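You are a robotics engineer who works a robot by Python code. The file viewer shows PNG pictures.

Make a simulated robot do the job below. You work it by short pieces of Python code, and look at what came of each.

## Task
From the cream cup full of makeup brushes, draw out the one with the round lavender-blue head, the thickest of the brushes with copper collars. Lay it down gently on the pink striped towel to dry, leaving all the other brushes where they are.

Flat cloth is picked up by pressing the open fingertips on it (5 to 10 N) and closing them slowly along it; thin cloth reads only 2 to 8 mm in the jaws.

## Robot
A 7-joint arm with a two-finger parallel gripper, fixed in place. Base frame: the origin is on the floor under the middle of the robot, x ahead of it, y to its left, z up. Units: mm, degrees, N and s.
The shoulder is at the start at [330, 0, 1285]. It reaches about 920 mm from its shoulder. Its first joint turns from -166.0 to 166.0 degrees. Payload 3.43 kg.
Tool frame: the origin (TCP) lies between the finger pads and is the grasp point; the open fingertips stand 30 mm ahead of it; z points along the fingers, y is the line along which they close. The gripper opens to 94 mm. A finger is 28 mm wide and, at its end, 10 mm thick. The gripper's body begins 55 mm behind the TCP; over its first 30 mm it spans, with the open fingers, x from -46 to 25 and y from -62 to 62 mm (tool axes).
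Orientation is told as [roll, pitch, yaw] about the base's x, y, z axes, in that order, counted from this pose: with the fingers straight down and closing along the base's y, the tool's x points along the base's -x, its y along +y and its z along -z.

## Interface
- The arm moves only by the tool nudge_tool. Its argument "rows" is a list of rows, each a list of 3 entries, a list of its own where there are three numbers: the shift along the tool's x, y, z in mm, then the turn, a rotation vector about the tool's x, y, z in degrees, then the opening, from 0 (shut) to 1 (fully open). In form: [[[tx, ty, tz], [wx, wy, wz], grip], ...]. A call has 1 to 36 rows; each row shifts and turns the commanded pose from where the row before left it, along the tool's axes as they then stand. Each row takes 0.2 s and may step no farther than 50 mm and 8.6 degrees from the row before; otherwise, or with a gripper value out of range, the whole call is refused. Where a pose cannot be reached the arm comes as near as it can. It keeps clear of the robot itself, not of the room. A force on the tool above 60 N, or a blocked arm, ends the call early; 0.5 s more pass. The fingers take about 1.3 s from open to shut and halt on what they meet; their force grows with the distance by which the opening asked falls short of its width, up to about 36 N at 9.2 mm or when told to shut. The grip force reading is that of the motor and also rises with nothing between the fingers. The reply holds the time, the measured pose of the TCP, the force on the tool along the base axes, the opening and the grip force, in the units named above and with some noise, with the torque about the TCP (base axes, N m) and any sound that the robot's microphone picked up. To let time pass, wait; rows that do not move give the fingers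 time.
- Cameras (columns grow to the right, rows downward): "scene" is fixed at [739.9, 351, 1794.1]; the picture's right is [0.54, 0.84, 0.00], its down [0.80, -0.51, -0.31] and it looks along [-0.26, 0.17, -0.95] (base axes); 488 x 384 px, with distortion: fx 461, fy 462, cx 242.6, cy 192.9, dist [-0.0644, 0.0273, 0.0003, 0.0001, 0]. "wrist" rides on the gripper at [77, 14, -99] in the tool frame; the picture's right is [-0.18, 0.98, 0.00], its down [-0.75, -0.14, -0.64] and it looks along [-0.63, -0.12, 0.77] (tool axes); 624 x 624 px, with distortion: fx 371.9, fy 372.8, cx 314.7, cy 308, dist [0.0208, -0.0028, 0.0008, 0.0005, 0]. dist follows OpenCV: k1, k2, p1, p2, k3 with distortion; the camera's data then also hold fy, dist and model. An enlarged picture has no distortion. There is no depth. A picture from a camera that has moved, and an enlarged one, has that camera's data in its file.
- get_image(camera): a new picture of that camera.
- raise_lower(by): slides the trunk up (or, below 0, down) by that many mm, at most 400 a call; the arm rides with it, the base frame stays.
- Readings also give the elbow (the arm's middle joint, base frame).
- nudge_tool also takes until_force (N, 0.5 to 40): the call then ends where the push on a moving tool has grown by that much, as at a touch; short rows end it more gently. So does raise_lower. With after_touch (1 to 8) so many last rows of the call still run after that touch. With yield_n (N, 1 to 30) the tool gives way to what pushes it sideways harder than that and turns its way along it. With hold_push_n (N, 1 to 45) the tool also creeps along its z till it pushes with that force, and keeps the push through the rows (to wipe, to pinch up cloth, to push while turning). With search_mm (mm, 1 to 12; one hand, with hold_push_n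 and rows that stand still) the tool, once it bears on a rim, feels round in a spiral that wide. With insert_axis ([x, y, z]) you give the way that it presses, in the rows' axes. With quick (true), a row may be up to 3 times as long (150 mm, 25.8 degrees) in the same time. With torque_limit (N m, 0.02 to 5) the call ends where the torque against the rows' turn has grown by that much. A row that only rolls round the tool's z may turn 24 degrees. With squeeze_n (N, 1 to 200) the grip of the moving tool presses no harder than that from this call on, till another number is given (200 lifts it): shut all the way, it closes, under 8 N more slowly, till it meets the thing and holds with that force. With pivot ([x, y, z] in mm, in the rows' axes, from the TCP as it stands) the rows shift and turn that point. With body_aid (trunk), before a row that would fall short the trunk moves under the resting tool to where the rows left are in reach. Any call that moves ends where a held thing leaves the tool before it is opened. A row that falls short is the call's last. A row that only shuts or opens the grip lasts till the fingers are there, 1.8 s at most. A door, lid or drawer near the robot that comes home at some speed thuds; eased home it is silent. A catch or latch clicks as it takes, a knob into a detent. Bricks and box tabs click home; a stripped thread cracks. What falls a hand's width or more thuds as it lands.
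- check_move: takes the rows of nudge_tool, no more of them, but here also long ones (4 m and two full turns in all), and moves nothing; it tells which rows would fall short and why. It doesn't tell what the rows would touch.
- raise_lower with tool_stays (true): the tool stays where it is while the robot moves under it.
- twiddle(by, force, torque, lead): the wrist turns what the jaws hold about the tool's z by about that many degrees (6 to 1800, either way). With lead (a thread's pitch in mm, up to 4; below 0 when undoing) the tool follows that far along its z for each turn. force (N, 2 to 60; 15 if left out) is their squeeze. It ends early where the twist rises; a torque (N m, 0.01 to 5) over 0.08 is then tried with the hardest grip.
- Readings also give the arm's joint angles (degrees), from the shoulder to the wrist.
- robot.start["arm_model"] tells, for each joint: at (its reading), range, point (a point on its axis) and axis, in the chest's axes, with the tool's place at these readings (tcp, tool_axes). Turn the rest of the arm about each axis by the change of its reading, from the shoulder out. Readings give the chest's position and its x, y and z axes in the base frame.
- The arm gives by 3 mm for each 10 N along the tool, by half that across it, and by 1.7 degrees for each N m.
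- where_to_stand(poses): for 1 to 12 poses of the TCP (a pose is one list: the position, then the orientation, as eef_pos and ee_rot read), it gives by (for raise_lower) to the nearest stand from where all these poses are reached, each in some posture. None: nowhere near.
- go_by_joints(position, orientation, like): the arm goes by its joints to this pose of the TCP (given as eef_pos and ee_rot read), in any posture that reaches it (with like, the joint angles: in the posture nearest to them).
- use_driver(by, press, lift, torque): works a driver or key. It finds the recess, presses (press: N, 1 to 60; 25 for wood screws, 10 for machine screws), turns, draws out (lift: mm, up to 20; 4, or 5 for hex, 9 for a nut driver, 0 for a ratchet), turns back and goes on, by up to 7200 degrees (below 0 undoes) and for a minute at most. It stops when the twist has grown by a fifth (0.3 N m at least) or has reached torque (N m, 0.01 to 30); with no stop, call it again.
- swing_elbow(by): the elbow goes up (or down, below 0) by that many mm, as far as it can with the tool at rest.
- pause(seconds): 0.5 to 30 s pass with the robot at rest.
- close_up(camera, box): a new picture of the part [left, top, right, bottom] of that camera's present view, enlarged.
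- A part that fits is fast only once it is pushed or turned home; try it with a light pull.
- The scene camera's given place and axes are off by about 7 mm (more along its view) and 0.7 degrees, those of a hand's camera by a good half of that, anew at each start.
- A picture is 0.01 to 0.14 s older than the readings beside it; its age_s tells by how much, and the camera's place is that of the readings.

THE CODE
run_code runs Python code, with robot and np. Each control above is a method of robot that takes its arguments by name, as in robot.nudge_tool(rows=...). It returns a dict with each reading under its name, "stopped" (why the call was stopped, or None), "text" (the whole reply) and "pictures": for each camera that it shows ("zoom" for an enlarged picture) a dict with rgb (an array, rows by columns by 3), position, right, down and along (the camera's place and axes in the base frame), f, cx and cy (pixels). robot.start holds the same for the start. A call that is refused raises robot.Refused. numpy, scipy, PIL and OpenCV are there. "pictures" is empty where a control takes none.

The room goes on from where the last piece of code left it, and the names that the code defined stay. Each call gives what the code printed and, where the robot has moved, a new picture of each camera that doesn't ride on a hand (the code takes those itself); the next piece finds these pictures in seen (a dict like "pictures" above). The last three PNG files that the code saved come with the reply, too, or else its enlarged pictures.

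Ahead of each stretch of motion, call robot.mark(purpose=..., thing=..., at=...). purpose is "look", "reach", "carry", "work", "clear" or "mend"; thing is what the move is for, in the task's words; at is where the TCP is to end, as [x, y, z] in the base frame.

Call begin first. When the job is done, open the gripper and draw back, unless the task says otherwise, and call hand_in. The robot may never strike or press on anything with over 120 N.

Request:
begin()

```text
The code runs in /workdir/runs/start0.
time_s: 0.0
eef_pos: [156.3, 334.8, 1071.1]
ee_rot: [0.0, 0.2, 0.0]
ft_force: [-0.3, 0.2, -0.2]
ft_torque: [0.02, 0.03, -0.06]
gripper_width: 93.8
grasp_force: 0.1
joint angles: [-59.6, 81.0, -84.7, 116.4, -95.8, 98.6, -4.9]
elbow: [483.6, 334.7, 1233.1]
trunk travel left (down, up): [-480.0, 130.0]
chest position: [331.0, -0.1, 1285.3]
chest axes: [[1.0, 0.0, -0.0001], [0.0, 1.0, -0.0002], [0.0001, 0.0002, 1.0]]
at 0 s; pictures: scene
```

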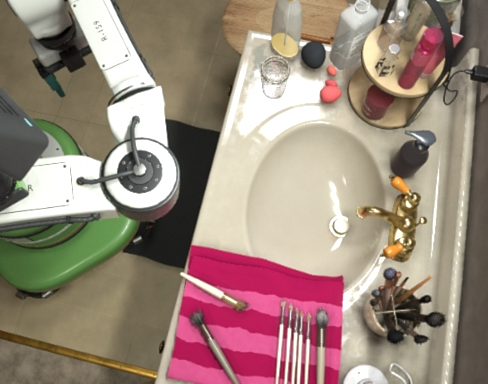

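```python
from PIL import Image
import cv2
print(robot.start.keys())
print(robot.start['arm_model'])
r=robot.get_image(camera='scene')
p=r['pictures']['scene']
print({k:v for k,v in p.items() if k!='rgb'})
Image.fromarray(p['rgb']).resize((1464,1152),Image.BICUBIC).save('s.png')
z=robot.close_up(camera='scene',box=[350,255,460,365])
zp=z['pictures']['zoom']
print({k:v for k,v in zp.items() if k!='rgb'}, zp['rgb'].shape)
Image.fromarray(zp['rgb']).save('z.png')
w=robot.get_image(camera='wrist')
Image.fromarray(w['pictures']['wrist']['rgb']).save('w.png')
print({k:v for k,v in w['pictures']['wrist'].items() if k!='rgb'})
```

```text
dict_keys(['stopped', 'text', 'time_s', 'eef_pos', 'ee_rot', 'ft_force', 'ft_torque', 'gripper_width', 'grasp_force', 'joint angles', 'elbow', 'trunk travel left (down, up)', 'chest position', 'chest axes', 'pictures', 'arm_model'])
{'at': [-59.62, 81.0, -84.73, 116.35, -95.83, 98.61, -4.87], 'range': [[-164.0, 164.0], [-66.0, 124.0], [-147.0, 147.0], [2.0, 147.0], [-164.0, 164.0], [-115.0, 115.0], [-172.0, 172.0]], 'point': [[-0.1, -0.2, 100.2], [-0.1, -0.2, 0.2], [55.5, 94.6, -17.1], [153.3, 335.3, -54.3], [52.2, 381.4, -42.2], [-173.7, 335.8, -8.5], [-173.8, 335.9, -78.5]], 'axis': [[0.0001, 0.0002, -1.0], [0.8627, -0.5057, 0.0], [0.4995, 0.8521, -0.1562], [0.1578, 0.0878, 0.9836], [-0.985, 0.0842, 0.1506], [-0.0852, -0.9964, -0.0007], [-0.0009, 0.0008, -1.0]], 'slides': [False, False, False, False, False, False, False], 'tcp': [-173.9, 336.0, -213.5], 'tool_axes': [[-1.0, 0.0003, 0.0009], [0.0003, 1.0, 0.0008], [-0.0009, 0.0008, -1.0]]}
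{'position': array([ 739.9,  351. , 1794.1]), 'right': array([0.5393, 0.8421, 0.    ]), 'down': array([ 0.8009, -0.5129, -0.309 ]), 'along': array([-0.2602,  0.1666, -0.9511]), 'f': 461.0, 'cx': 242.6, 'cy': 192.9, 'fy': 462.0, 'dist': array([-0.0644,  0.0273,  0.0003,  0.0001,  0.    ]), 'model': 'radial', 'age_s': 0.074}
{'position': array([ 739.9,  351. , 1794.1]), 'right': array([0.5393, 0.8421, 0.    ]), 'down': array([ 0.8009, -0.5129, -0.309 ]), 'along': array([-0.2602,  0.1666, -0.9511]), 'f': 1572.8, 'cx': -318.6, 'cy': -212.4, 'age_s': 0.074} (385, 488, 3)
{'position': array([  79.1,  350.5, 1169.7]), 'right': array([1.832e-01, 9.831e-01, 7.000e-04]), 'down': array([ 0.755 , -0.1411,  0.6403]), 'along': array([ 0.6296, -0.1167, -0.7681]), 'f': 371.9, 'cx': 314.7, 'cy': 308.0, 'fy': 372.8, 'dist': array([ 0.0208, -0.0028,  0.0008,  0.0005,  0.    ]), 'model': 'radial', 'age_s': 0.099}
at 0 s; pictures: s.png, z.png, w.png
```

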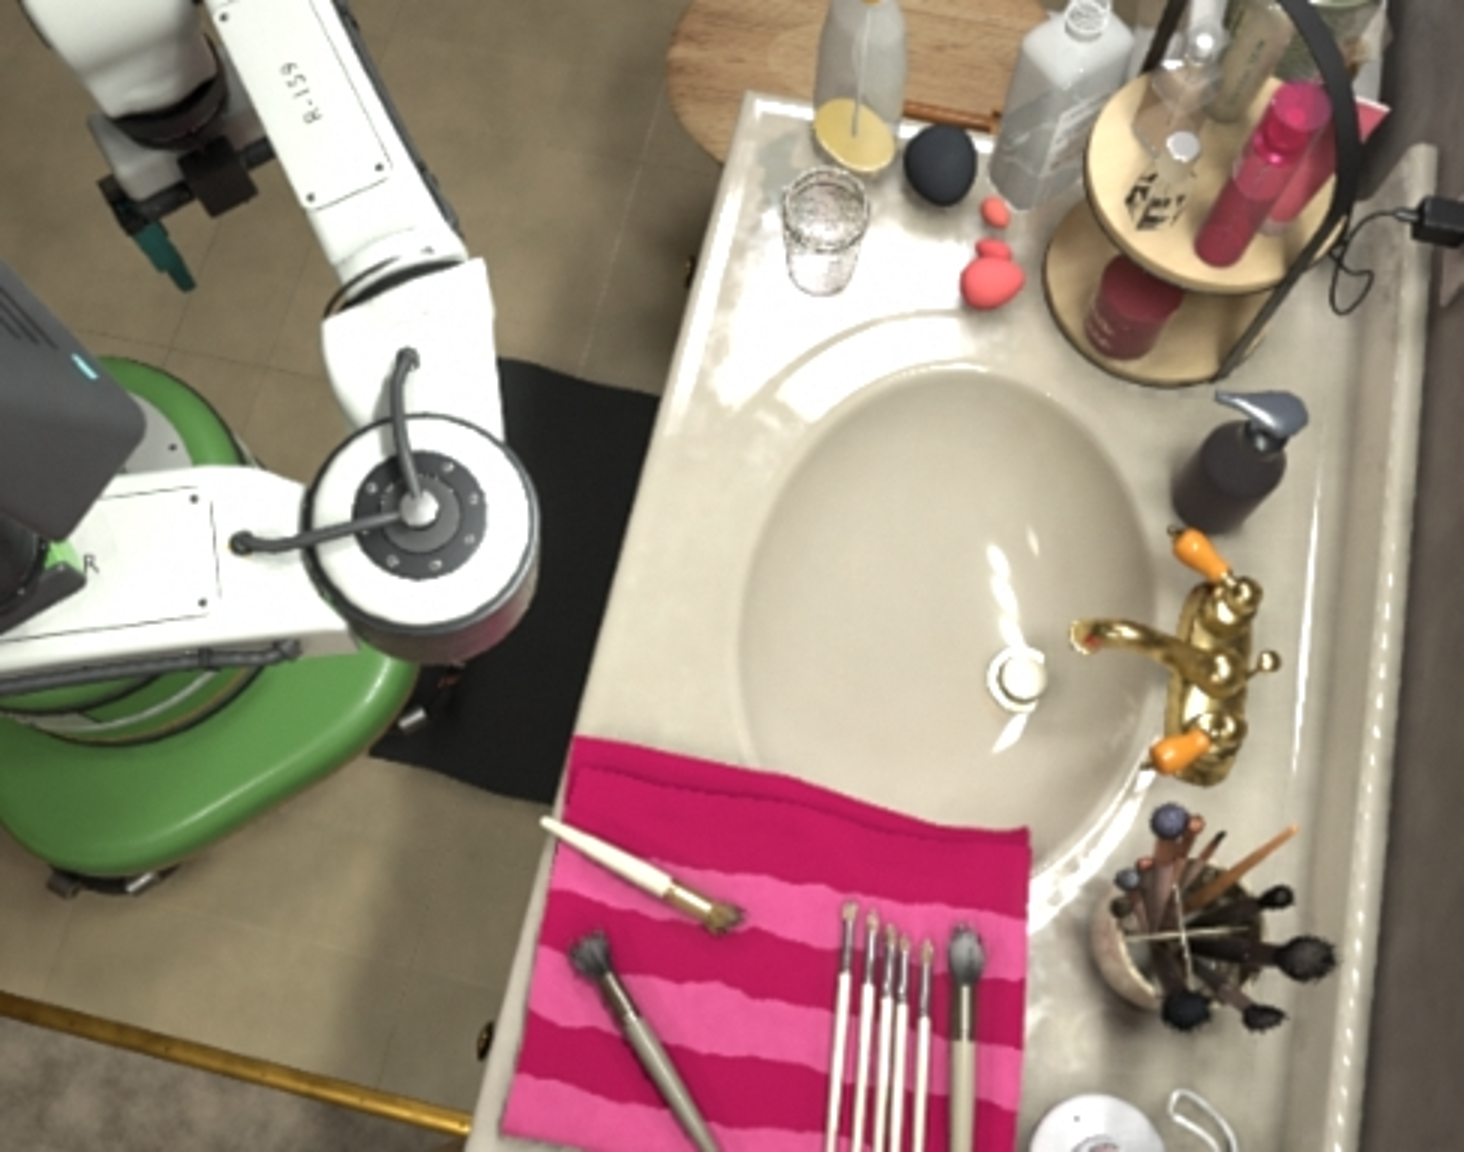

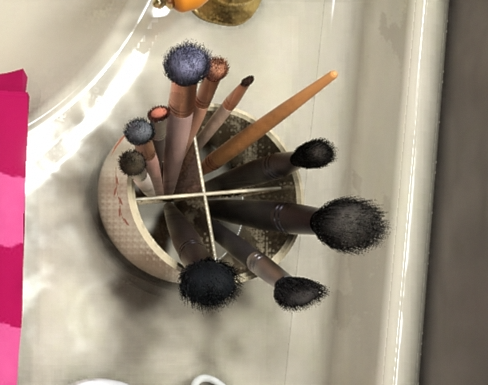

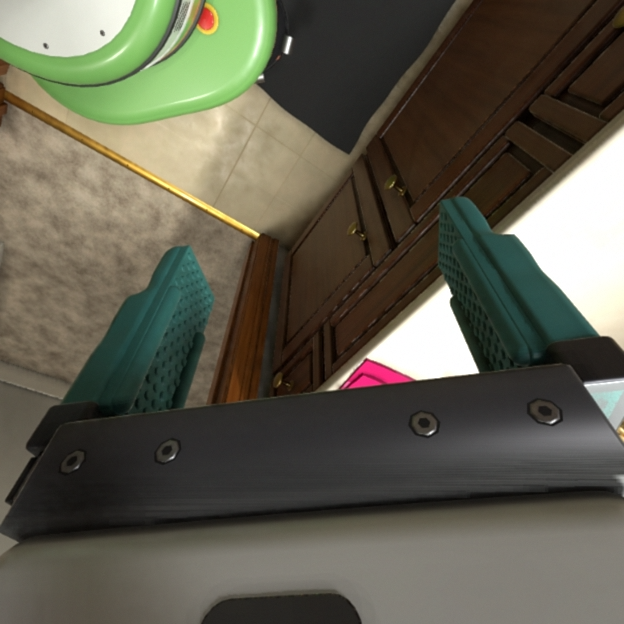

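```python
from scipy.spatial.transform import Rotation as Rot
np.set_printoptions(precision=1,suppress=True)
def ray(p,u,v):
    fy=p.get('fy',p['f'])
    if 'dist' in p:
        K=np.array([[p['f'],0,p['cx']],[0,fy,p['cy']],[0,0,1.]])
        x,y=cv2.undistortPoints(np.array([[[u,v]]],float),K,np.array(p['dist'],float))[0,0]
    else:
        x=(u-p['cx'])/p['f']; y=(v-p['cy'])/fy
    d=np.array(p['along'])+x*np.array(p['right'])+y*np.array(p['down'])
    return np.array(p['position'],float),d/np.linalg.norm(d)
def atz(p,u,v,z):
    o,d=ray(p,u,v); return o+d*(z-o[2])/d[2]
def proj(p,X):
    X=np.array(X,float)-np.array(p['position']); 
    c=np.array([X@p['right'],X@p['down'],X@p['along']])
    x,y=c[0]/c[2],c[1]/c[2]
    if 'dist' in p:
        k1,k2,p1,p2,k3=p['dist']; r2=x*x+y*y; s=1+k1*r2+k2*r2*r2
        x,y=x*s+2*p1*x*y+p2*(r2+2*x*x), y*s+p1*(r2+2*y*y)+2*p2*x*y
    return np.array([p['f']*x+p['cx'],p.get('fy',p['f'])*y+p['cy']])
def tri(rays):
    A=np.zeros((3,3));b=np.zeros(3)
    for o,d in rays:
        M=np.eye(3)-np.outer(d,d);A+=M;b+=M@o
    X=np.linalg.solve(A,b)
    return X,[round(float(np.linalg.norm(np.cross(X-o,d))),1) for o,d in rays]
def zoom(cam,box,name,s=2):
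    z=robot.close_up(camera=cam,box=box)['pictures']['zoom']
    im=Image.fromarray(z['rgb']); im.resize((im.width*s,im.height*s),Image.BICUBIC).save(name); return z
S0=p; W0=w['pictures']['wrist']
Z1=zoom('scene',[355,258,436,322],'z1.png')
Z2=zoom('scene',[150,230,360,384],'z2.png')
Z3=zoom('wrist',[290,310,480,420],'z3.png')
print(tri([ray(S0,575/3,737/3),ray(W0,366,359)]))
for z in (800,850,900): print(z,atz(S0,575/3,737/3,z),atz(S0,748/3,93/3,z),atz(S0,470/3,1140/3,z),atz(S0,395,313,z+100),atz(S0,390,274,z+170),atz(S0,1420/3,150/3,z+100),atz(S0,1350/3,1140/3,z+100))
```

```text
(array([506.6, 358.1, 786.1]), [7.9, 7.9])
800 [509.9 365.9 800. ] [108.  776.2 800. ] [708.7 164.3 800. ] [852.8 622.3 900. ] [785.2 635.6 970. ] [ 491.  1145.4  900. ] [1003.8  633.9  900. ]
850 [521.4 365.1 850. ] [139.8 754.9 850. ] [710.3 173.7 850. ] [846.5 607.1 950. ] [ 782.5  618.3 1020. ] [ 504.9 1101.   950. ] [989.  618.1 950. ]
900 [533.  364.4 900. ] [171.6 733.5 900. ] [711.9 183.1 900. ] [ 840.2  591.9 1000. ] [ 779.7  601.  1070. ] [ 518.8 1056.6 1000. ] [ 974.3  602.2 1000. ]
at 0 s; pictures: z1.png, z2.png, z3.png
```

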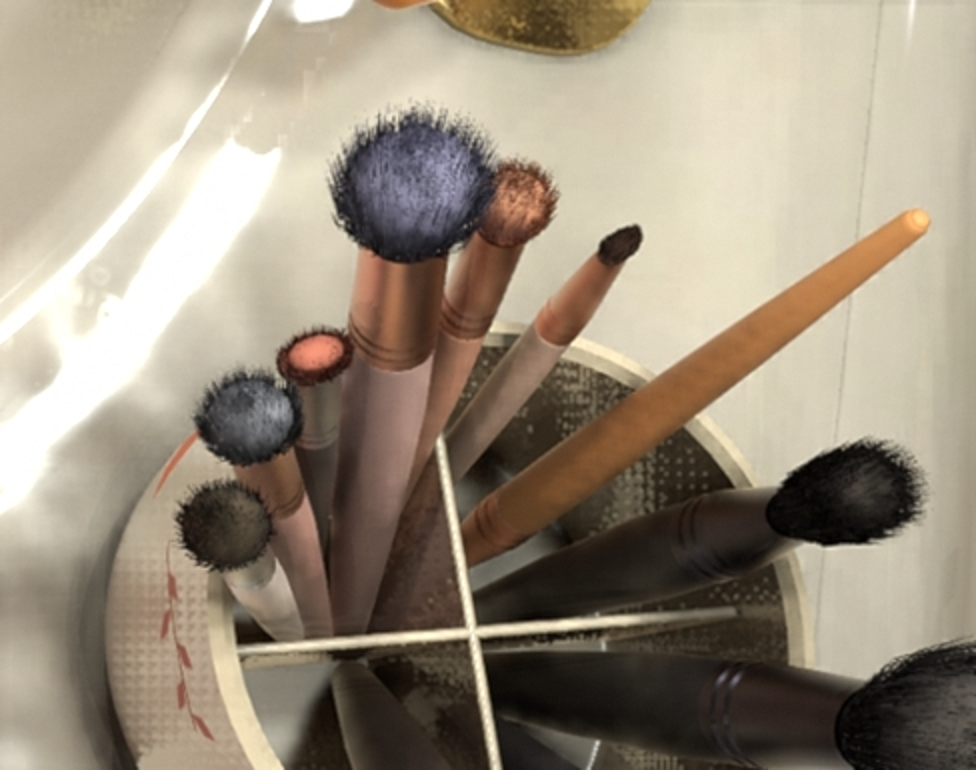

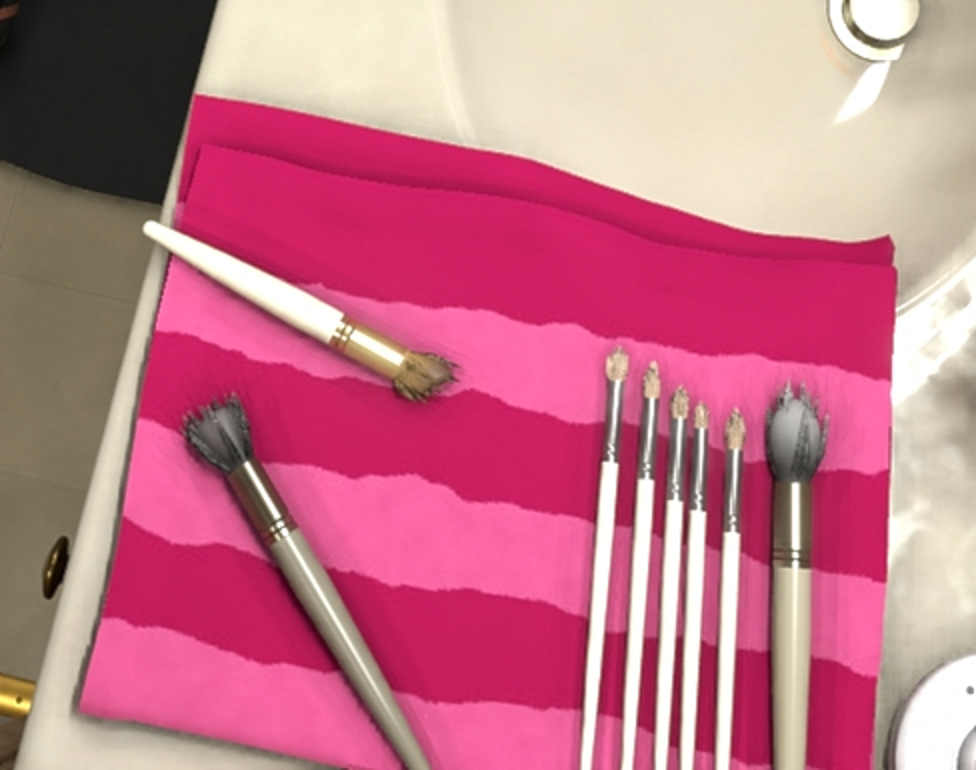

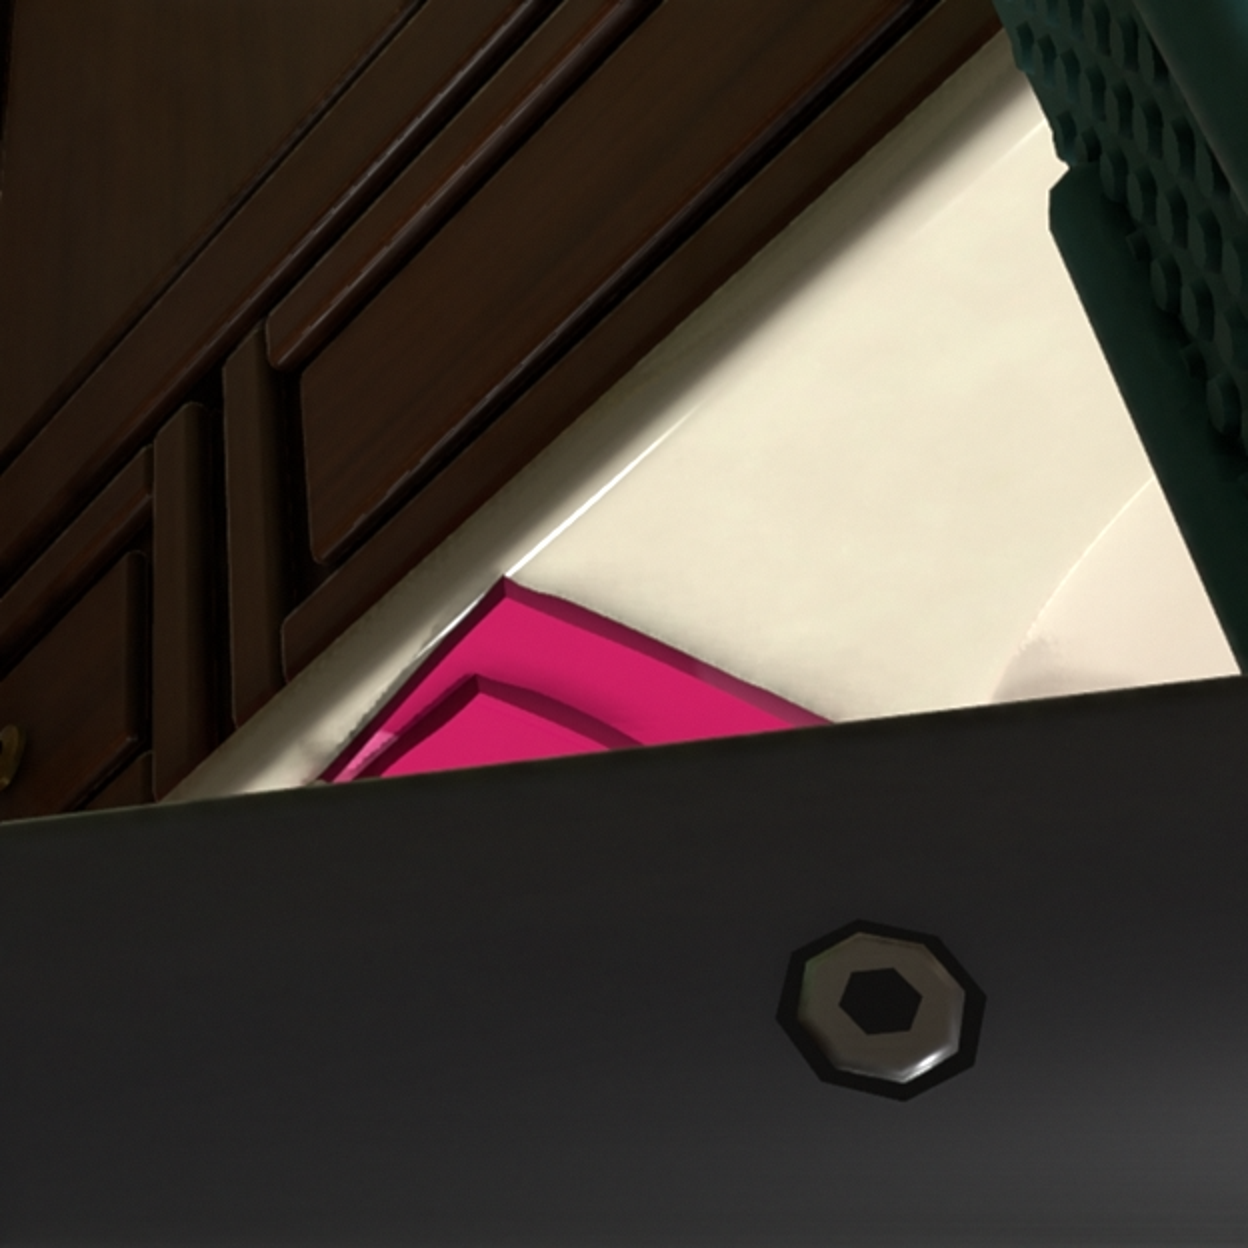

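```python
print('door frame foot',atz(W0,255,238,0),atz(W0,278,240,0),'strip',atz(W0,10,98,0),atz(S0,0,333,0),atz(S0,155,374,0))
def z2(u,v): return ray(Z2,u/2,v/2)
def z3(u,v): return ray(Z3,u/2,v/2)
print(tri([z2(195,95),z3(507,585)]),tri([z2(202,146),z3(478,680)]))
for n,(u,v,z) in dict(spout=(360,212,900),handle=(386,253,870),handle2=(405,245,870),tapc=(407,222,880),soap=(420,135,960),drain=(339,226,680),caddy=(400,50,1000),lane0=(264,290,800),lane1=(259,375,800),jar=(366,383,850)).items(): print(n,atz(S0,u,v,z))
R0=np.diag([-1.,1,-1])
def Rof(e): return Rot.from_euler('xyz',e,degrees=True).as_matrix()@R0
def Eof(R): return Rot.from_matrix(R@R0).as_euler('xyz',degrees=True)
AM=robot.start['arm_model']
def fk(q,chest=np.array([331,0,1285.3])):
    T=np.eye(4);pts=[]
    for i in range(7):
        a=np.array(AM['axis'][i]);a=a/np.linalg.norm(a);pt=np.array(AM['point'][i])
        pts.append(T[:3,:3]@pt+T[:3,3]+chest)
        Ri=Rot.from_rotvec(a*np.radians(q[i]-AM['at'][i])).as_matrix()
        M=np.eye(4);M[:3,:3]=Ri;M[:3,3]=pt-Ri@pt;T=T@M
    return T[:3,:3]@np.array(AM['tcp'])+T[:3,3]+chest,T[:3,:3]@np.array(AM['tool_axes']).T,pts
last=robot.start
def cur():
    return np.array(last['eef_pos'],float),Rof(last['ee_rot'])
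def rows_from(poses,grips,P=None,R=None):
    if P is None: P,R=cur()
    rows=[]
    for (P1,R1),g in zip(poses,grips):
        rows.append([[float(x) for x in R.T@(P1-P)],[float(x) for x in Rot.from_matrix(R.T@R1).as_rotvec(degrees=True)],float(g)])
        P,R=P1,R1
    return rows
def ease(n,k=3):
    w=np.array([min(1,(i+0.7)/k,(n-i-0.3)/k) for i in range(n)]); return np.cumsum(w)/w.sum()
def line(P1,R1,n,P=None,R=None,via=None,k=3):
    if P is None: P,R=cur()
    rv=Rot.from_matrix(R.T@R1).as_rotvec(); out=[]
    for s in ease(n,k):
        X=P+(P1-P)*s if via is None else (1-s)**2*P+2*s*(1-s)*np.array(via)+s*s*P1
        out.append((X,R@Rot.from_rotvec(rv*s).as_matrix()))
    return out
def maxstep(rows): return max(np.linalg.norm(r[0]) for r in rows),max(np.linalg.norm(r[1]) for r in rows)
PL=np.array([650,475,1020.]);RL=Rof([0,-45,50])
rows=rows_from(line(PL,RL,18),[0.55]*18)
print(maxstep(rows))
print(robot.check_move(rows=rows)['text'])
```

```text
door frame foot [682.8  24.    0. ] [705.4 102.1   0. ] strip [ 144.1 -514.9    0. ] [ 222.1 -411.2   -0. ] [662.4  19.2   0. ]
(array([505.2, 359.1, 787.6]), [7.5, 7.5]) (array([529.5, 349.3, 793.8]), [7.5, 7.5])
spout [657.3 685.5 900. ]
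handle [752.6 689.5 870. ]
handle2 [760.9 732.8 870. ]
tapc [725.3 762.3 880. ]
soap [600.9 862.1 960. ]
drain [637.4 701.7 680. ]
caddy [ 438.1  926.  1000. ]
lane0 [675.  446.6 800. ]
lane1 [811.9 344.3 800. ]
jar [932.5 509.4 850. ]
(np.float64(33.49081859263912), np.float64(4.312390891451959))
every row is in reach
at 0 s; pictures: scene
```

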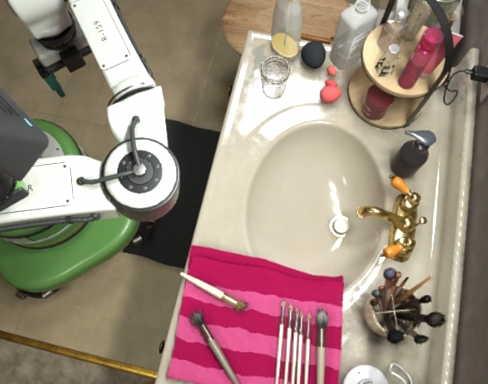

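```python
from scipy.optimize import least_squares
Z4=zoom('wrist',[170,190,400,420],'z4.png',1)
Z5=zoom('scene',[100,310,200,384],'z5.png',2)
nn=np.array([0.714,0.70,0]);tt=np.array([0.70,-0.714,0])
lo=np.array([r[0] for r in AM['range']]);hi=np.array([r[1] for r in AM['range']])
def ik(P,R,q0,j3=None):
    def f(q):
        p,Rm,_=fk(q)
        e=list(p-P)+list(200*Rot.from_matrix(R.T@Rm).as_rotvec())+list(0.002*(q-np.array(q0)))
        if j3 is not None: e.append(q[2]-j3)
        return e
    s=least_squares(f,np.clip(q0,lo+1,hi-1),bounds=(lo,hi))
    return s.x,np.linalg.norm(s.fun[:6])
q0=np.array(last['joint angles'])
def tn(X): return np.array([X@tt,X@nn,X[2]])
for name,P,e in [('look',PL,[0,-45,50]),('graspA',[775,620,955],[0,-60,45]),('graspA90',[785,615,955],[0,-60,90]),('graspA0',[770,635,955],[0,-60,0]),('placeA',[790,360,835],[0,30,-33]),('placeA2',[700,425,835],[0,30,147]),('placeA2v',[700,425,835],[0,0,147])]:
    for j3 in (-40,-20,0,20):
        best=None
        for qi in ([-55,40,j3,90,-170+20,60,60],[-55,40,j3,90,0,-60,0],[-55,40,j3,90,-90,60,0]):
            q,err=ik(np.array(P,float),Rof(e),np.array(qi,float),j3)
            if err<1: print(name,j3,q,'elbow tnz',tn(fk(q)[2][3]),'wrist',tn(fk(q)[2][5]))
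```

```text
look -40 [-33.9  23.4 -40.  114.3  -4.  -91.4  25.5] elbow tnz [239.9 411.6 956.6] wrist [ 129.9  652.4 1165. ]
look -20 [-50.2  21.3 -20.  113.4  -8.  -91.   18.4] elbow tnz [202.3 401.7 952.7] wrist [ 129.9  652.4 1165. ]
look -20 [-50.2  21.3 -20.  113.4  -8.  -91.   18.4] elbow tnz [202.3 401.7 952.7] wrist [ 129.9  652.4 1165. ]
look 0 [-66.7  21.4  -0.  112.7 -11.7 -90.3  11.9] elbow tnz [167.3 393.8 953.8] wrist [ 129.9  652.4 1165. ]
look 0 [-66.7  21.4   0.  112.7 -11.7 -90.3  11.9] elbow tnz [167.3 393.8 953.8] wrist [ 129.9  652.4 1165. ]
look 20 [-82.8  23.7  20.  111.8 -15.7 -89.    4.8] elbow tnz [129.1 386.7 960.2] wrist [ 129.9  652.4 1165. ]
look 20 [-82.8  23.7  20.  111.8 -15.7 -89.    4.8] elbow tnz [129.1 386.7 960.2] wrist [ 129.9  652.4 1165. ]
graspA -40 [-41.6  40.1 -40.   63.  -14.2 -46.6  46.1] elbow tnz [ 220.5  498.2 1020.5] wrist [ 101.6  809.9 1057.5]
graspA -40 [-41.6  40.1 -40.   63.  -14.2 -46.6  46.1] elbow tnz [ 220.5  498.2 1020.5] wrist [ 101.6  809.9 1057.5]
graspA -20 [-52.1  37.9 -20.   62.  -18.8 -45.   36.2] elbow tnz [ 184.7  488.1 1014.7] wrist [ 101.6  809.9 1057.5]
graspA -20 [-52.1  37.9 -20.   62.  -18.8 -45.   36.2] elbow tnz [ 184.7  488.1 1014.7] wrist [ 101.6  809.9 1057.5]
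graspA 0 [-63.   38.1   0.   61.1 -23.2 -42.9  26.7] elbow tnz [ 149.4  481.2 1016.8] wrist [ 101.6  809.9 1057.5]
graspA 0 [-63.   38.1   0.   61.1 -23.2 -42.9  26.7] elbow tnz [ 149.4  481.2 1016.8] wrist [ 101.6  809.9 1057.5]
graspA 20 [-73.3  40.6  20.   60.2 -27.6 -40.2  16.7] elbow tnz [ 113.4  477.4 1027. ] wrist [ 101.6  809.9 1057.5]
graspA 20 [-73.3  40.6  20.   60.2 -27.6 -40.2  16.7] elbow tnz [ 113.4  477.4 1027. ] wrist [ 101.6  809.9 1057.5]
graspA90 -40 [-28.5  52.4 -40.   36.2 -95.7  42.8 113.3] elbow tnz [ 294.   542.4 1082.1] wrist [ 237.1  866.7 1057.5]
graspA90 -40 [-29.4  47.8 -40.   62.5  58.8 -47.7 -34.3] elbow tnz [ 284.8  526.6 1057.8] wrist [ 237.2  866.7 1057.5]
graspA90 -40 [-28.5  52.4 -40.   36.2 -95.7  42.8 113.3] elbow tnz [ 294.   542.4 1082.1] wrist [ 237.1  866.7 1057.5]
graspA90 -20 [ -34.    49.5  -20.    36.9 -111.1   48.3  112. ] elbow tnz [ 274.2  538.4 1071.4] wrist [ 237.1  866.7 1057.5]
graspA90 -20 [-38.6  45.2 -20.   61.1  50.3 -54.6 -40.9] elbow tnz [ 248.   524.1 1049.2] wrist [ 237.2  866.7 1057.5]
graspA90 -20 [ -34.    49.5  -20.    36.9 -111.1   48.3  112. ] elbow tnz [ 274.2  538.4 1071.4] wrist [ 237.1  866.7 1057.5]
graspA90 0 [ -40.6   47.8    0.    38.3 -125.    53.4  109.3] elbow tnz [ 251.9  535.6 1064.3] wrist [ 237.1  866.7 1057.5]
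graspA90 0 [-48.3  45.3   0.   59.5  41.6 -60.1 -47.8] elbow tnz [ 212.   525.6 1051.3] wrist [ 237.2  866.7 1057.5]
graspA90 0 [ -40.6   47.8    0.    38.3 -125.    53.4  109.3] elbow tnz [ 251.9  535.6 1064.3] wrist [ 237.1  866.7 1057.5]
graspA90 20 [ -47.8   47.6   20.    40.2 -138.    58.1  105.6] elbow tnz [ 227.3  534.3 1061.6] wrist [ 237.1  866.7 1057.5]
graspA90 20 [-57.3  48.   20.   57.4  32.  -64.6 -55.5] elbow tnz [ 177.5  530.9 1063.6] wrist [ 237.2  866.7 1057.5]
graspA90 20 [ -47.8   47.6   20.    40.2 -138.    58.1  105.6] elbow tnz [ 227.3  534.3 1061.6] wrist [ 237.1  866.7 1057.5]
placeA -40 [ -13.4   52.4  -40.    31.5 -121.4   91.1 -116.2] elbow tnz [ 371.8  515.4 1081.9] wrist [ 395.9  838.3 1012.6]
placeA -40 [-15.9  46.2 -40.   57.   57.8 -98.4  85.3] elbow tnz [ 347.7  500.4 1049.4] wrist [ 396.   838.4 1012.5]
placeA -40 [ -13.4   52.4  -40.    31.5 -121.4   91.1 -116.2] elbow tnz [ 371.8  515.4 1081.9] wrist [ 395.9  838.3 1012.6]
placeA -20 [ -17.8   49.   -20.    33.9 -138.5   96.  -118.6] elbow tnz [ 355.9  513.  1068.7] wrist [ 395.9  838.3 1012.6]
placeA -20 [ -25.1   44.   -20.    54.4   43.5 -103.4   79.6] elbow tnz [ 313.2  507.7 1043.3] wrist [ 396.   838.4 1012.5]
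placeA -20 [ -17.8   49.   -20.    33.9 -138.5   96.  -118.6] elbow tnz [ 355.9  513.  1068.7] wrist [ 395.9  838.3 1012.6]
placeA 0 [ -23.8   46.6   -0.    37.2 -154.8  100.3 -122.3] elbow tnz [ 335.8  512.6 1058. ] wrist [ 395.9  838.3 1012.6]
placeA 0 [ -34.4   44.6    0.    51.1   28.7 -106.1   73. ] elbow tnz [ 281.9  519.2 1048. ] wrist [ 396.   838.4 1012.5]
placeA 0 [ -23.8   46.6   -0.    37.2 -154.8  100.3 -122.3] elbow tnz [ 335.8  512.6 1058. ] wrist [ 395.9  838.3 1012.6]
placeA 20 [ -42.3   47.8   20.    46.8   12.4 -106.5   65.5] elbow tnz [ 255.5  534.  1062.5] wrist [ 396.   838.4 1012.5]
placeA2 -40 [ -42.4   33.4  -40.    67.9   -7.8 -104.7  -72.8] elbow tnz [215.6 465.1 991.6] wrist [  86.5  775.1 1012.6]
placeA2 -20 [ -53.8   31.5  -20.    65.4  -19.2 -102.   -79.5] elbow tnz [182.6 455.1 987.7] wrist [  86.6  775.  1012.6]
placeA2 0 [-65.3  31.7  -0.   63.2 -30.  -98.4 -85.3] elbow tnz [151.  448.3 989.7] wrist [  86.6  775.  1012.6]
placeA2 20 [-76.   33.9  20.   61.2 -41.1 -93.7 -90.4] elbow tnz [119.1 444.4 997.4] wrist [  86.6  775.  1012.6]
placeA2v -40 [ -21.5   40.6  -40.    66.6 -155.    98.9   91.1] elbow tnz [ 312.2  487.9 1022.5] wrist [ 186.5  797.2 1040. ]
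placeA2v -40 [ -30.9   34.4  -40.    77.    22.  -103.7  -76. ] elbow tnz [263.  468.9 995.9] wrist [ 186.6  797.4 1040. ]
placeA2v -40 [ -21.5   40.6  -40.    66.6 -155.    98.9   91.1] elbow tnz [ 312.2  487.9 1022.5] wrist [ 186.5  797.2 1040. ]
placeA2v -20 [ -43.2   32.3  -20.    74.5   10.9 -105.   -83.8] elbow tnz [223.8 464.3 990.7] wrist [ 186.6  797.3 1040. ]
placeA2v 0 [ -55.6   32.6   -0.    72.1    0.  -104.6  -91.4] elbow tnz [186.8 463.2 993.2] wrist [ 186.6  797.3 1040. ]
placeA2v 20 [ -67.1   35.3   20.    69.4  -11.7 -102.8  -99.1] elbow tnz [ 149.8  465.5 1003.1] wrist [ 186.6  797.3 1040. ]
at 0 s; pictures: z4.png, z5.png
```

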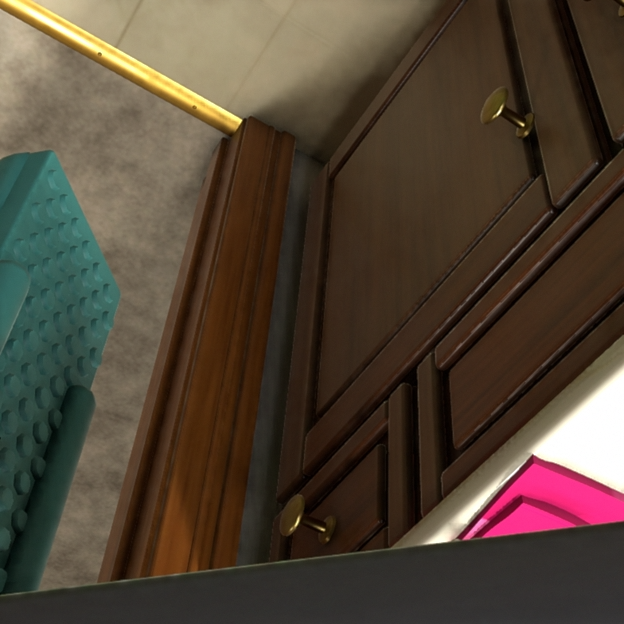

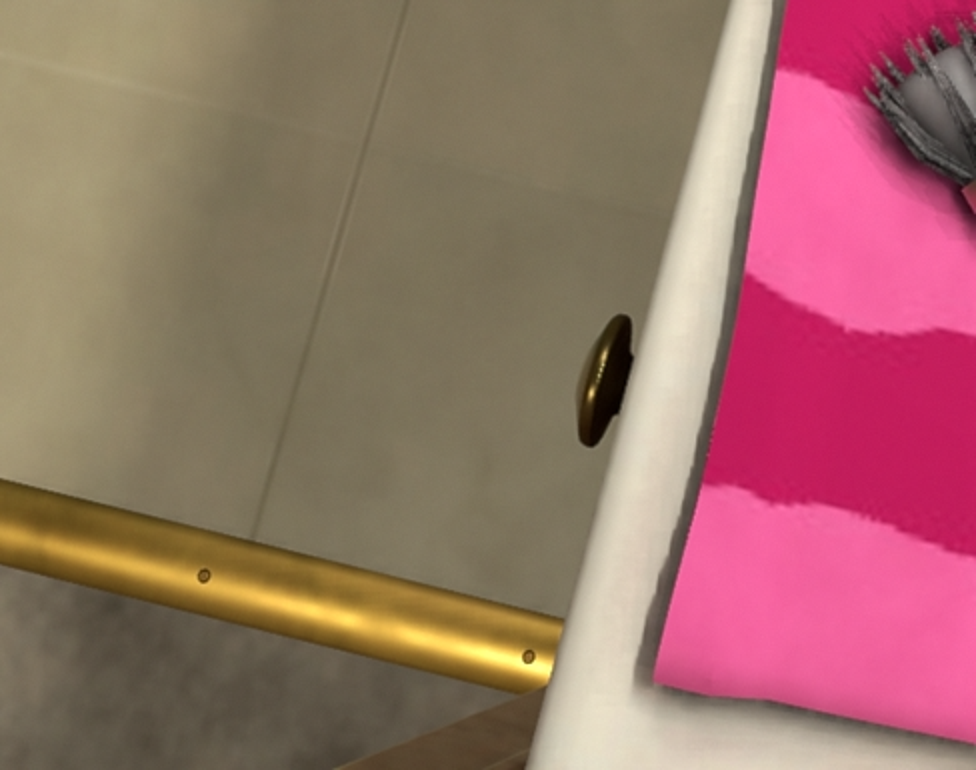

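```python
def sols(P,e,j3s=(-70,-60,-50,-40,-30,-20,0),br=1):
    out=[]
    for j3 in j3s:
        qi=[-30,40,j3,80,-130,80,80] if br>0 else [-50,30,j3,80,0,-70,0]
        q,err=ik(np.array(P,float),Rof(e) if len(np.shape(e))==1 else e,np.array(qi,float),j3)
        if err<1 and abs(q[2]-j3)<1: out.append(q)
    return out
def jpath(qa,qb):
    Pa,Pb=fk(qa)[0],fk(qb)[0];d=(Pb-Pa)/np.linalg.norm(Pb-Pa);dev=[];et=[];zs=[]
    for s in np.linspace(0,1,21):
        P,R,pts=fk(qa+(qb-qa)*s);dev.append(np.linalg.norm(np.cross(P-Pa,d)));et.append(pts[3]@tt);zs.append(P[2])
    return 'dev %.0f maxelbow_t %.0f z %.0f..%.0f'%(max(dev),max(et),min(zs),max(zs))
B=np.array([785,630,960.])
for hd in (45,60,75,90):
  for pit in (-45,-65,-80):
    R=Rof([0,pit,hd]);P=B-160*np.array([np.cos(np.radians(hd)),np.sin(np.radians(hd)),0])+[0,0,50]
    for br in (1,-1):
        for q in sols(P,R,(-50,-30,-10),br):
            if q[5]*br>0: print(hd,pit,br,q,'el',tn(fk(q)[2][3]),'wr t %.0f'%(fk(q)[2][5]@tt),jpath(q0,q))
```

```text
45 -45 -1 [-30.2  31.6 -50.  103.4  -2.6 -87.4  38. ] el [256.9 451.7 982.2] wr t 103 dev 388 maxelbow_t 257 z 1010..1391
45 -45 -1 [-44.7  27.6 -30.  102.2  -8.4 -86.9  29.1] el [212.2 436.7 971.7] wr t 103 dev 426 maxelbow_t 212 z 1010..1442
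45 -45 -1 [-59.9  26.4 -10.  101.1 -13.4 -85.7  21.5] el [172.5 425.4 969.7] wr t 103 dev 463 maxelbow_t 173 z 1010..1491
45 -65 -1 [-28.7  20.8 -50.  103.3 -22.5 -63.7  39.8] el [246.1 392.6 947.3] wr t 103 dev 342 maxelbow_t 246 z 1010..1344
45 -65 -1 [-44.4  17.8 -30.  103.  -24.  -61.9  32.9] el [213.2 380.3 942.1] wr t 103 dev 381 maxelbow_t 213 z 1010..1396
45 -65 -1 [-60.8  16.8 -10.  102.8 -25.  -60.3  27.1] el [185.2 371.4 941.1] wr t 103 dev 418 maxelbow_t 185 z 1010..1446
45 -80 -1 [-26.5  15.  -50.   97.8 -41.5 -43.3  51.2] el [241.3 358.6 933.4] wr t 103 dev 301 maxelbow_t 242 z 1010..1290
45 -80 -1 [-42.9  12.5 -30.   97.9 -41.2 -40.8  45.4] el [216.  348.7 930.3] wr t 103 dev 339 maxelbow_t 216 z 1010..1343
45 -80 -1 [-60.1  11.7 -10.   98.  -40.6 -38.8  40.5] el [195.4 341.7 929.7] wr t 103 dev 376 maxelbow_t 195 z 1010..1393
60 -45 -1 [-20.1  30.8 -50.  107.4  12.4 -82.5  18.9] el [292.6 440.1 979.3] wr t 182 dev 388 maxelbow_t 293 z 1010..1397
60 -45 -1 [-34.9  26.7 -30.  106.4   7.7 -84.6  10. ] el [245.7 432.6 968.9] wr t 182 dev 428 maxelbow_t 246 z 1010..1448
60 -45 -1 [-50.5  25.6 -10.  105.5   3.4 -85.7   2.5] el [204.7 428.1 966.9] wr t 182 dev 468 maxelbow_t 205 z 1010..1497
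60 -65 1 [ -17.3   19.8  -30.   104.7 -159.7   57.1  171.7] el [286.3 383.6 947.4] wr t 192 dev 193 maxelbow_t 287 z 1010..1116
60 -65 1 [ -33.3   16.9  -10.   104.8 -160.2   58.3  164.6] el [253.1 377.9 941.3] wr t 192 dev 231 maxelbow_t 253 z 1010..1167
60 -65 -1 [-16.8  19.4 -50.  109.4   1.9 -57.6  14.5] el [273.8 378.7 943.5] wr t 192 dev 347 maxelbow_t 275 z 1010..1362
60 -65 -1 [-32.9  16.5 -30.  109.4   2.  -58.8   7.2] el [240.6 373.7 939. ] wr t 192 dev 389 maxelbow_t 241 z 1010..1415
60 -65 -1 [-49.7  15.7 -10.  109.4   2.  -59.8   1.2] el [212.7 370.9 938.3] wr t 192 dev 427 maxelbow_t 213 z 1010..1464
60 -80 1 [  -0.4   18.   -50.   102.  -156.    33.5  171.5] el [307.  355.2 940.2] wr t 197 dev 177 maxelbow_t 316 z 1010..1076
60 -80 1 [ -15.9   13.3  -30.   101.2 -151.7   34.7  160.2] el [271.2 347.8 931.9] wr t 197 dev 212 maxelbow_t 276 z 1010..1129
60 -80 1 [ -32.9   11.3  -10.   100.8 -149.3   35.8  153.2] el [247.1 344.3 929. ] wr t 197 dev 250 maxelbow_t 247 z 1010..1183
60 -80 -1 [-14.8  12.9 -50.  106.2  -3.9 -35.2  13.6] el [259.4 343.  929.3] wr t 197 dev 310 maxelbow_t 268 z 1010..1328
60 -80 -1 [-31.8  10.8 -30.  106.9  -0.6 -36.4   6. ] el [235.8 339.5 927.2] wr t 197 dev 356 maxelbow_t 236 z 1010..1383
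60 -80 -1 [-49.3  10.2 -10.  107.4   1.9 -37.5   0.1] el [216.6 337.5 926.9] wr t 197 dev 396 maxelbow_t 217 z 1010..1433
75 -45 1 [  -3.8   43.   -50.    89.4 -134.9   71.6  167.5] el [ 386.3  460.2 1030.7] wr t 255 dev 151 maxelbow_t 386 z 1010..1078
75 -45 1 [ -14.9   35.2  -30.    90.8 -143.    78.9  158.6] el [ 333.9  454.4 1000.9] wr t 255 dev 180 maxelbow_t 334 z 1010..1113
75 -45 1 [ -28.2   31.1  -10.    92.  -149.9   83.8  151. ] el [288.  452.4 987. ] wr t 255 dev 215 maxelbow_t 288 z 1010..1157
75 -45 -1 [-11.9  35.  -50.  104.6  31.6 -79.3   0.6] el [332.6 447.6 995.4] wr t 255 dev 397 maxelbow_t 333 z 1010..1403
75 -45 -1 [-26.1  30.4 -30.  103.6  26.2 -84.5  -8. ] el [281.8 446.9 981.9] wr t 255 dev 441 maxelbow_t 282 z 1010..1454
75 -45 -1 [-41.2  29.  -10.  102.6  21.  -88.1 -15.5] el [237.1 448.6 979.1] wr t 255 dev 482 maxelbow_t 237 z 1010..1505
75 -65 1 [   1.7   31.6  -50.    91.9 -129.3   50.9  154.1] el [366.8 406.  982.2] wr t 275 dev 162 maxelbow_t 367 z 1010..1079
75 -65 1 [ -11.    25.1  -30.    92.5 -133.1   57.4  146.2] el [319.2 402.6 963.5] wr t 275 dev 191 maxelbow_t 319 z 1010..1120
75 -65 1 [ -25.6   22.1  -10.    93.  -136.3   62.   140.3] el [281.7 402.8 955.7] wr t 275 dev 226 maxelbow_t 282 z 1010..1167
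75 -65 -1 [ -6.9  24.8 -50.  107.8  31.4 -57.8  -8.4] el [317.  394.5 958.9] wr t 276 dev 365 maxelbow_t 318 z 1010..1382
75 -65 -1 [-22.   21.2 -30.  107.6  30.4 -62.6 -15.7] el [277.1 395.3 951.3] wr t 276 dev 408 maxelbow_t 277 z 1010..1433
75 -65 -1 [-38.   20.1 -10.  107.4  29.  -66.4 -21.6] el [243.5 397.9 949.7] wr t 276 dev 450 maxelbow_t 243 z 1010..1481
75 -80 1 [   2.6   24.3  -50.    87.7 -112.    34.6  131.7] el [340.1 376.3 957.4] wr t 284 dev 176 maxelbow_t 343 z 1010..1092
75 -80 1 [ -10.9   19.4  -30.    88.  -115.3   41.   126.7] el [301.1 374.8 946.3] wr t 284 dev 206 maxelbow_t 303 z 1010..1136
75 -80 1 [ -26.1   17.2  -10.    88.3 -118.    45.8  122.9] el [271.2 375.8 942. ] wr t 284 dev 240 maxelbow_t 271 z 1010..1183
75 -80 -1 [ -4.   19.1 -50.  106.8  38.9 -40.9 -19.9] el [303.4 364.5 942.8] wr t 284 dev 345 maxelbow_t 309 z 1010..1369
75 -80 -1 [-19.4  16.1 -30.  107.   40.  -45.7 -26.5] el [271.4 365.6 938. ] wr t 284 dev 389 maxelbow_t 273 z 1010..1419
75 -80 -1 [-35.8  15.1 -10.  107.   40.3 -49.7 -31.4] el [245.1 368.  936.9] wr t 284 dev 430 maxelbow_t 245 z 1010..1465
90 -45 1 [  -4.    49.6  -50.    73.1 -116.1   69.6  142.8] el [ 403.3  481.8 1063.5] wr t 317 dev 166 maxelbow_t 403 z 1010..1087
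90 -45 1 [ -13.2   42.7  -30.    74.4 -127.5   78.5  137.3] el [ 358.8  481.5 1035.1] wr t 317 dev 192 maxelbow_t 359 z 1010..1120
90 -45 1 [ -24.3   38.9  -10.    75.9 -137.6   85.4  131.4] el [ 315.5  484.1 1019.9] wr t 317 dev 225 maxelbow_t 316 z 1010..1160
90 -45 -1 [ -7.9  43.4 -50.   94.3  52.  -77.  -18.3] el [ 370.7  472.1 1032.4] wr t 317 dev 419 maxelbow_t 371 z 1010..1410
90 -45 -1 [-20.5  38.1 -30.   93.2  44.1 -85.2 -25.6] el [ 317.6  476.3 1013.5] wr t 317 dev 461 maxelbow_t 318 z 1010..1462
90 -45 -1 [-34.3  36.3 -10.   91.9  36.3 -91.2 -32.8] el [ 269.3  483.1 1008.7] wr t 317 dev 502 maxelbow_t 269 z 1010..1515
90 -65 1 [   0.    40.6  -50.    73.7 -101.6   54.1  126.4] el [ 393.1  441.6 1019.4] wr t 347 dev 171 maxelbow_t 393 z 1010..1092
90 -65 1 [ -10.1   34.8  -30.    74.3 -111.5   62.9  123.5] el [350.8 443.4 999.3] wr t 347 dev 197 maxelbow_t 351 z 1010..1126
90 -65 1 [ -21.9   31.7  -10.    75.  -119.7   70.   120. ] el [312.4 448.  989.4] wr t 347 dev 229 maxelbow_t 312 z 1010..1167
90 -65 -1 [ -2.2  35.9 -50.   96.8  60.5 -59.6 -29.1] el [369.9 430.8 999. ] wr t 347 dev 394 maxelbow_t 370 z 1010..1397
90 -65 -1 [-15.2  30.9 -30.   96.2  55.4 -68.2 -34.7] el [322.2 436.1 984. ] wr t 347 dev 436 maxelbow_t 322 z 1010..1447
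90 -65 -1 [-29.4  29.2 -10.   95.6  50.5 -75.  -39.8] el [280.6 443.9 979.7] wr t 347 dev 476 maxelbow_t 281 z 1010..1497
90 -80 1 [ -0.1  34.9 -50.   70.3 -82.2  45.6 105.8] el [373.1 422.2 994.9] wr t 358 dev 180 maxelbow_t 373 z 1010..1105
90 -80 1 [-10.5  30.3 -30.   70.2 -93.   53.7 106.2] el [336.2 425.  981.4] wr t 358 dev 206 maxelbow_t 336 z 1010..1139
90 -80 1 [ -22.4   28.   -10.    70.5 -101.6   60.5  105.2] el [303.1 430.2 975.1] wr t 358 dev 237 maxelbow_t 303 z 1010..1179
90 -80 -1 [  0.9  32.1 -50.   94.9  74.6 -47.8 -43.4] el [366.3 409.6 984.1] wr t 358 dev 382 maxelbow_t 366 z 1010..1392
90 -80 -1 [-12.1  27.3 -30.   94.6  69.4 -56.6 -46.9] el [322.3 414.3 970.7] wr t 358 dev 422 maxelbow_t 322 z 1010..1439
90 -80 -1 [-26.5  25.5 -10.   94.2  65.  -63.7 -50.2] el [285.1 421.6 966.4] wr t 358 dev 460 maxelbow_t 285 z 1010..1485
at 0 s; pictures: none, as the robot has not moved
```

```python
def RB(hd,dn,roll=0):
    # tool z: heading hd, dn degrees below level; camera (tool x) on top
    return Rof([0,-(90-dn),hd])@Rot.from_euler('z',180+roll,degrees=True).as_matrix()
def allsols(P,R,j3s):
    out=[]
    for j3 in j3s:
        got=[]
        for qi in ([-40,100,j3,70,-60,50,0],[-30,50,j3,70,-140,60,0],[-50,100,j3,70,10,60,-60]):
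            q,err=ik(np.array(P,float),R,np.array(qi,float),j3)
            if err<1 and abs(q[2]-j3)<1 and q[5]>0 and not any(np.abs(q-g).max()<3 for g in got): got.append(q)
        out+=got
    return out
def show(name,P,R,j3s=(-140,-120,-90,-50,-30)):
    for q in allsols(P,R,j3s):
        pts=fk(q)[2]; print(name,q,'el',tn(pts[3]),'wr t %.0f'%(pts[5]@tt),jpath(q0,q))
for hd,dn in((55,25),(70,25),(55,45)):
    P=B-140*np.array([np.cos(np.radians(hd)),np.sin(np.radians(hd)),0])+[0,0,40]
    show('look%d/%d'%(hd,dn),P,RB(hd,dn))
for hd,dn in((20,20),(45,20),(70,15),(45,45)):
    R=RB(hd,dn);show('grasp%d/%d'%(hd,dn),B-22*R[:,2],R)
for a in (0,20,40): show('place%d'%a,[700,425,830],RB(147,90+a))
```

```text
look70/25 [   7.5   64.5  -90.    92.8 -143.4   30.    31.2] el [ 472.5  472.1 1126.1] wr t 240 dev 141 maxelbow_t 472 z 1000..1072
look70/25 [  -2.    31.4  -50.    92.1 -139.1   48.1  -15.9] el [355.  413.6 981.6] wr t 240 dev 167 maxelbow_t 355 z 1000..1076
look70/25 [ -14.7   24.8  -30.    92.5 -141.4   53.3  -25.7] el [307.4 406.2 962.4] wr t 240 dev 199 maxelbow_t 307 z 1000..1119
look55/45 [ -29.5  113.6 -140.    91.1 -132.5   28.1  104.9] el [ 298.9  581.8 1408. ] wr t 152 dev 124 maxelbow_t 299 z 968..1072
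look55/45 [ -16.7  102.  -120.    90.8 -130.2   39.    82.5] el [ 373.6  575.9 1344.5] wr t 152 dev 114 maxelbow_t 374 z 992..1072
look55/45 [  -5.7   74.7  -90.    92.2 -139.3   59.2   52.2] el [ 426.6  538.6 1187.6] wr t 152 dev 112 maxelbow_t 427 z 1000..1072
look55/45 [ -13.3   41.1  -50.    95.8 -158.7   76.9   17.5] el [ 342.7  475.4 1021.9] wr t 152 dev 148 maxelbow_t 343 z 1000..1072
grasp20/20 [ -52.2   89.3 -140.    44.9 -135.7   58.7  117.6] el [ 158.1  600.1 1252.3] wr t 12 dev 163 maxelbow_t 158 z 886..1072
grasp20/20 [ -45.4   84.1 -120.    47.9 -152.3   64.9  110.1] el [ 193.4  602.7 1229. ] wr t 12 dev 156 maxelbow_t 193 z 923..1072
grasp20/20 [-47.2  45.4 -30.   63.2 142.5  63.2  62.4] el [ 199.3  522.  1048.3] wr t 11 dev 442 maxelbow_t 199 z 968..1471
grasp45/20 [ -40.6   95.  -140.    66.5 -162.4   45.6  129.4] el [ 232.4  609.  1289.1] wr t 102 dev 152 maxelbow_t 232 z 916..1072
grasp70/15 [ -21.1   42.8  -50.    55.1 -108.9   15.1  -41.2] el [ 312.3  495.2 1029.6] wr t 194 dev 233 maxelbow_t 312 z 966..1104
grasp70/15 [ -29.4   37.5  -30.    55.6 -114.6   21.5  -49.9] el [ 279.1  484.1 1011. ] wr t 194 dev 262 maxelbow_t 279 z 966..1149
grasp45/45 [ -38.5   97.3 -140.    49.9  -95.2   26.7   65.3] el [ 246.4  608.2 1304.3] wr t 101 dev 156 maxelbow_t 246 z 912..1072
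grasp45/45 [ -32.4   90.9 -120.    50.7 -111.4   35.8   61.6] el [ 277.3  606.  1272.5] wr t 101 dev 152 maxelbow_t 277 z 947..1072
grasp45/45 [ -26.9   77.5  -90.    53.2 -133.5   48.7   50.6] el [ 305.1  592.7 1205. ] wr t 101 dev 163 maxelbow_t 305 z 976..1072
grasp45/45 [ -30.2   58.2  -50.    58.1 -159.8   60.6   30.3] el [ 284.8  561.  1110.3] wr t 101 dev 204 maxelbow_t 285 z 976..1085
place0 [ -24.1   88.2 -140.    60.2  -61.2   47.2  -73.4] el [ 337.9  591.3 1245.4] wr t 187 dev 96 maxelbow_t 338 z 830..1072
place0 [ -17.8   79.6 -120.    58.8  -83.3   59.1  -69.5] el [ 364.8  573.9 1200.3] wr t 187 dev 106 maxelbow_t 365 z 830..1072
place0 [ -12.8   63.9  -90.    59.7 -112.9   77.2  -71.9] el [ 374.4  539.5 1122.3] wr t 187 dev 132 maxelbow_t 374 z 830..1072
place0 [ -18.    44.1  -50.    64.5 -147.6   95.4  -85. ] el [ 328.6  495.5 1035.7] wr t 187 dev 181 maxelbow_t 329 z 830..1072
place0 [ -26.    37.4  -30.    67.4 -162.   100.4  -93. ] el [ 293.5  480.6 1010.7] wr t 186 dev 215 maxelbow_t 293 z 830..1081
place20 [ -32.8   88.4 -140.    58.8  -81.5   58.2  -53.3] el [ 282.6  603.4 1246.5] wr t 118 dev 102 maxelbow_t 283 z 830..1072
place20 [ -25.9   80.2 -120.    58.9 -101.4   70.2  -53.6] el [ 316.4  590.  1204. ] wr t 118 dev 110 maxelbow_t 316 z 830..1072
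place20 [ -19.6   64.2  -90.    61.6 -130.8   87.5  -61.1] el [ 338.   555.1 1124.3] wr t 118 dev 135 maxelbow_t 338 z 830..1072
place40 [ -41.9   84.2 -140.    52.1  -95.2   73.4  -43.8] el [ 223.9  603.  1219.5] wr t 58 dev 110 maxelbow_t 224 z 827..1072
place40 [ -35.1   77.2 -120.    53.2 -115.3   83.9  -46.2] el [ 257.7  594.2 1184.9] wr t 58 dev 117 maxelbow_t 258 z 830..1072
place40 [ -28.4   62.8  -90.    57.7 -146.9   98.2  -56.2] el [ 287.1  563.7 1116.3] wr t 58 dev 143 maxelbow_t 287 z 830..1072
at 0 s; pictures: none, as the robot has not moved
```

```python
def hv(hd): return np.array([np.cos(np.radians(hd)),np.sin(np.radians(hd)),0])
PL=B-150*hv(50)+[0,0,90];RL=RB(50,42)
show('look',PL,RL,(-142,-135,-125))
qL=allsols(PL,RL,(-135,))[0]
for s in np.linspace(0,1,11):
    P,R,pts=fk(q0+(qL-q0)*s);print(P,'z',np.round(R[:,2]*10),'elbow',tn(pts[3]),'wrist',tn(pts[5]))
print(PL,Eof(RL))
```

```text
look [ -33.4  121.5 -142.    96.9 -131.1   33.2  114.6] el [ 272.7  566.  1454.4] wr t 129 dev 117 maxelbow_t 273 z 991..1072
look [ -28.4  118.5 -135.    96.8 -130.2   36.6  107.9] el [ 299.9  568.9 1439.4] wr t 129 dev 112 maxelbow_t 300 z 1002..1072
look [ -21.8  112.9 -125.    96.8 -130.2   42.2   98.6] el [ 337.9  571.1 1410.2] wr t 129 dev 107 maxelbow_t 338 z 1016..1072
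[ 157.1  335.8 1072. ] z [ -0.   0. -10.] elbow [  99.7  580.5 1231. ] wrist [-129.4  347.3 1277. ]
[ 177.1  370.6 1053.2] z [  0.   1. -10.] elbow [ 118.   589.6 1251.9] wrist [-130.9  372.7 1257.5]
[ 206.2  406.  1036. ] z [  0.   2. -10.] elbow [ 137.3  596.6 1272.8] wrist [-127.8  402.8 1238.2]
[ 244.4  440.4 1021.4] z [  1.   2. -10.] elbow [ 157.5  601.4 1293.8] wrist [-119.4  437.1 1219.8]
[ 291.3  472.  1010.5] z [ 1.  3. -9.] elbow [ 178.2  604.  1314.9] wrist [-104.8  474.7 1203.4]
[ 346.1  498.9 1004. ] z [ 2.  4. -9.] elbow [ 199.3  604.1 1335.9] wrist [ -83.5  514.8 1189.6]
[ 407.6  519.6 1002.5] z [ 2.  4. -9.] elbow [ 220.4  601.9 1356.9] wrist [ -55.   555.8 1179.4]
[ 474.4  532.5 1006.2] z [ 3.  5. -8.] elbow [ 241.3  597.3 1377.8] wrist [ -19.2  596.6 1173.5]
[ 544.8  536.7 1015.5] z [ 4.  5. -8.] elbow [ 261.7  590.2 1398.6] wrist [  23.8  635.3 1172.5]
[ 616.8  531.  1030.1] z [ 4.  6. -7.] elbow [ 281.3  580.7 1419.1] wrist [  73.4  670.6 1176.9]
[ 688.6  515.1 1050. ] z [ 5.  6. -7.] elbow [ 299.9  568.9 1439.4] wrist [ 129.1  700.6 1187.2]
[ 688.6  515.1 1050. ] [   0.   48. -130.]
at 0 s; pictures: none, as the robot has not moved
```

```python
robot.mark(purpose='reach',thing='lavender-blue brush',at=[float(x) for x in PL])
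last=robot.go_by_joints(position=[float(x) for x in PL],orientation=[float(x) for x in Eof(RL)],like=[float(x) for x in qL])
print(last['text'])
def shot(name=None):
    p=robot.get_image(camera='wrist')['pictures']['wrist']
    if name: Image.fromarray(p['rgb']).resize((1248,1248),Image.BICUBIC).save(name)
    return p
W1=shot('w1.png');st1=last
print(proj(W1,B))
```

```text
time_s: 3.1
eef_pos: [689.4, 515.8, 1049.7]
ee_rot: [-0.4, 48.0, -130.4]
ft_force: [-0.9, -0.1, 0.1]
ft_torque: [0.02, -0.03, 0.01]
gripper_width: 93.8
grasp_force: 0.0
joint angles: [-24.3, 115.3, -129.1, 96.7, -130.0, 39.6, 102.4]
elbow: [630.4, 168.6, 1424.2]
trunk travel left (down, up): [-480.0, 130.0]
chest position: [329.4, -0.1, 1286.0]
chest axes: [[1.0, 0.0, -0.0002], [0.0, 1.0, -0.0001], [0.0002, 0.0001, 1.0]]
[302.9  86.4]
at 3 s; pictures: scene, w1.png
```

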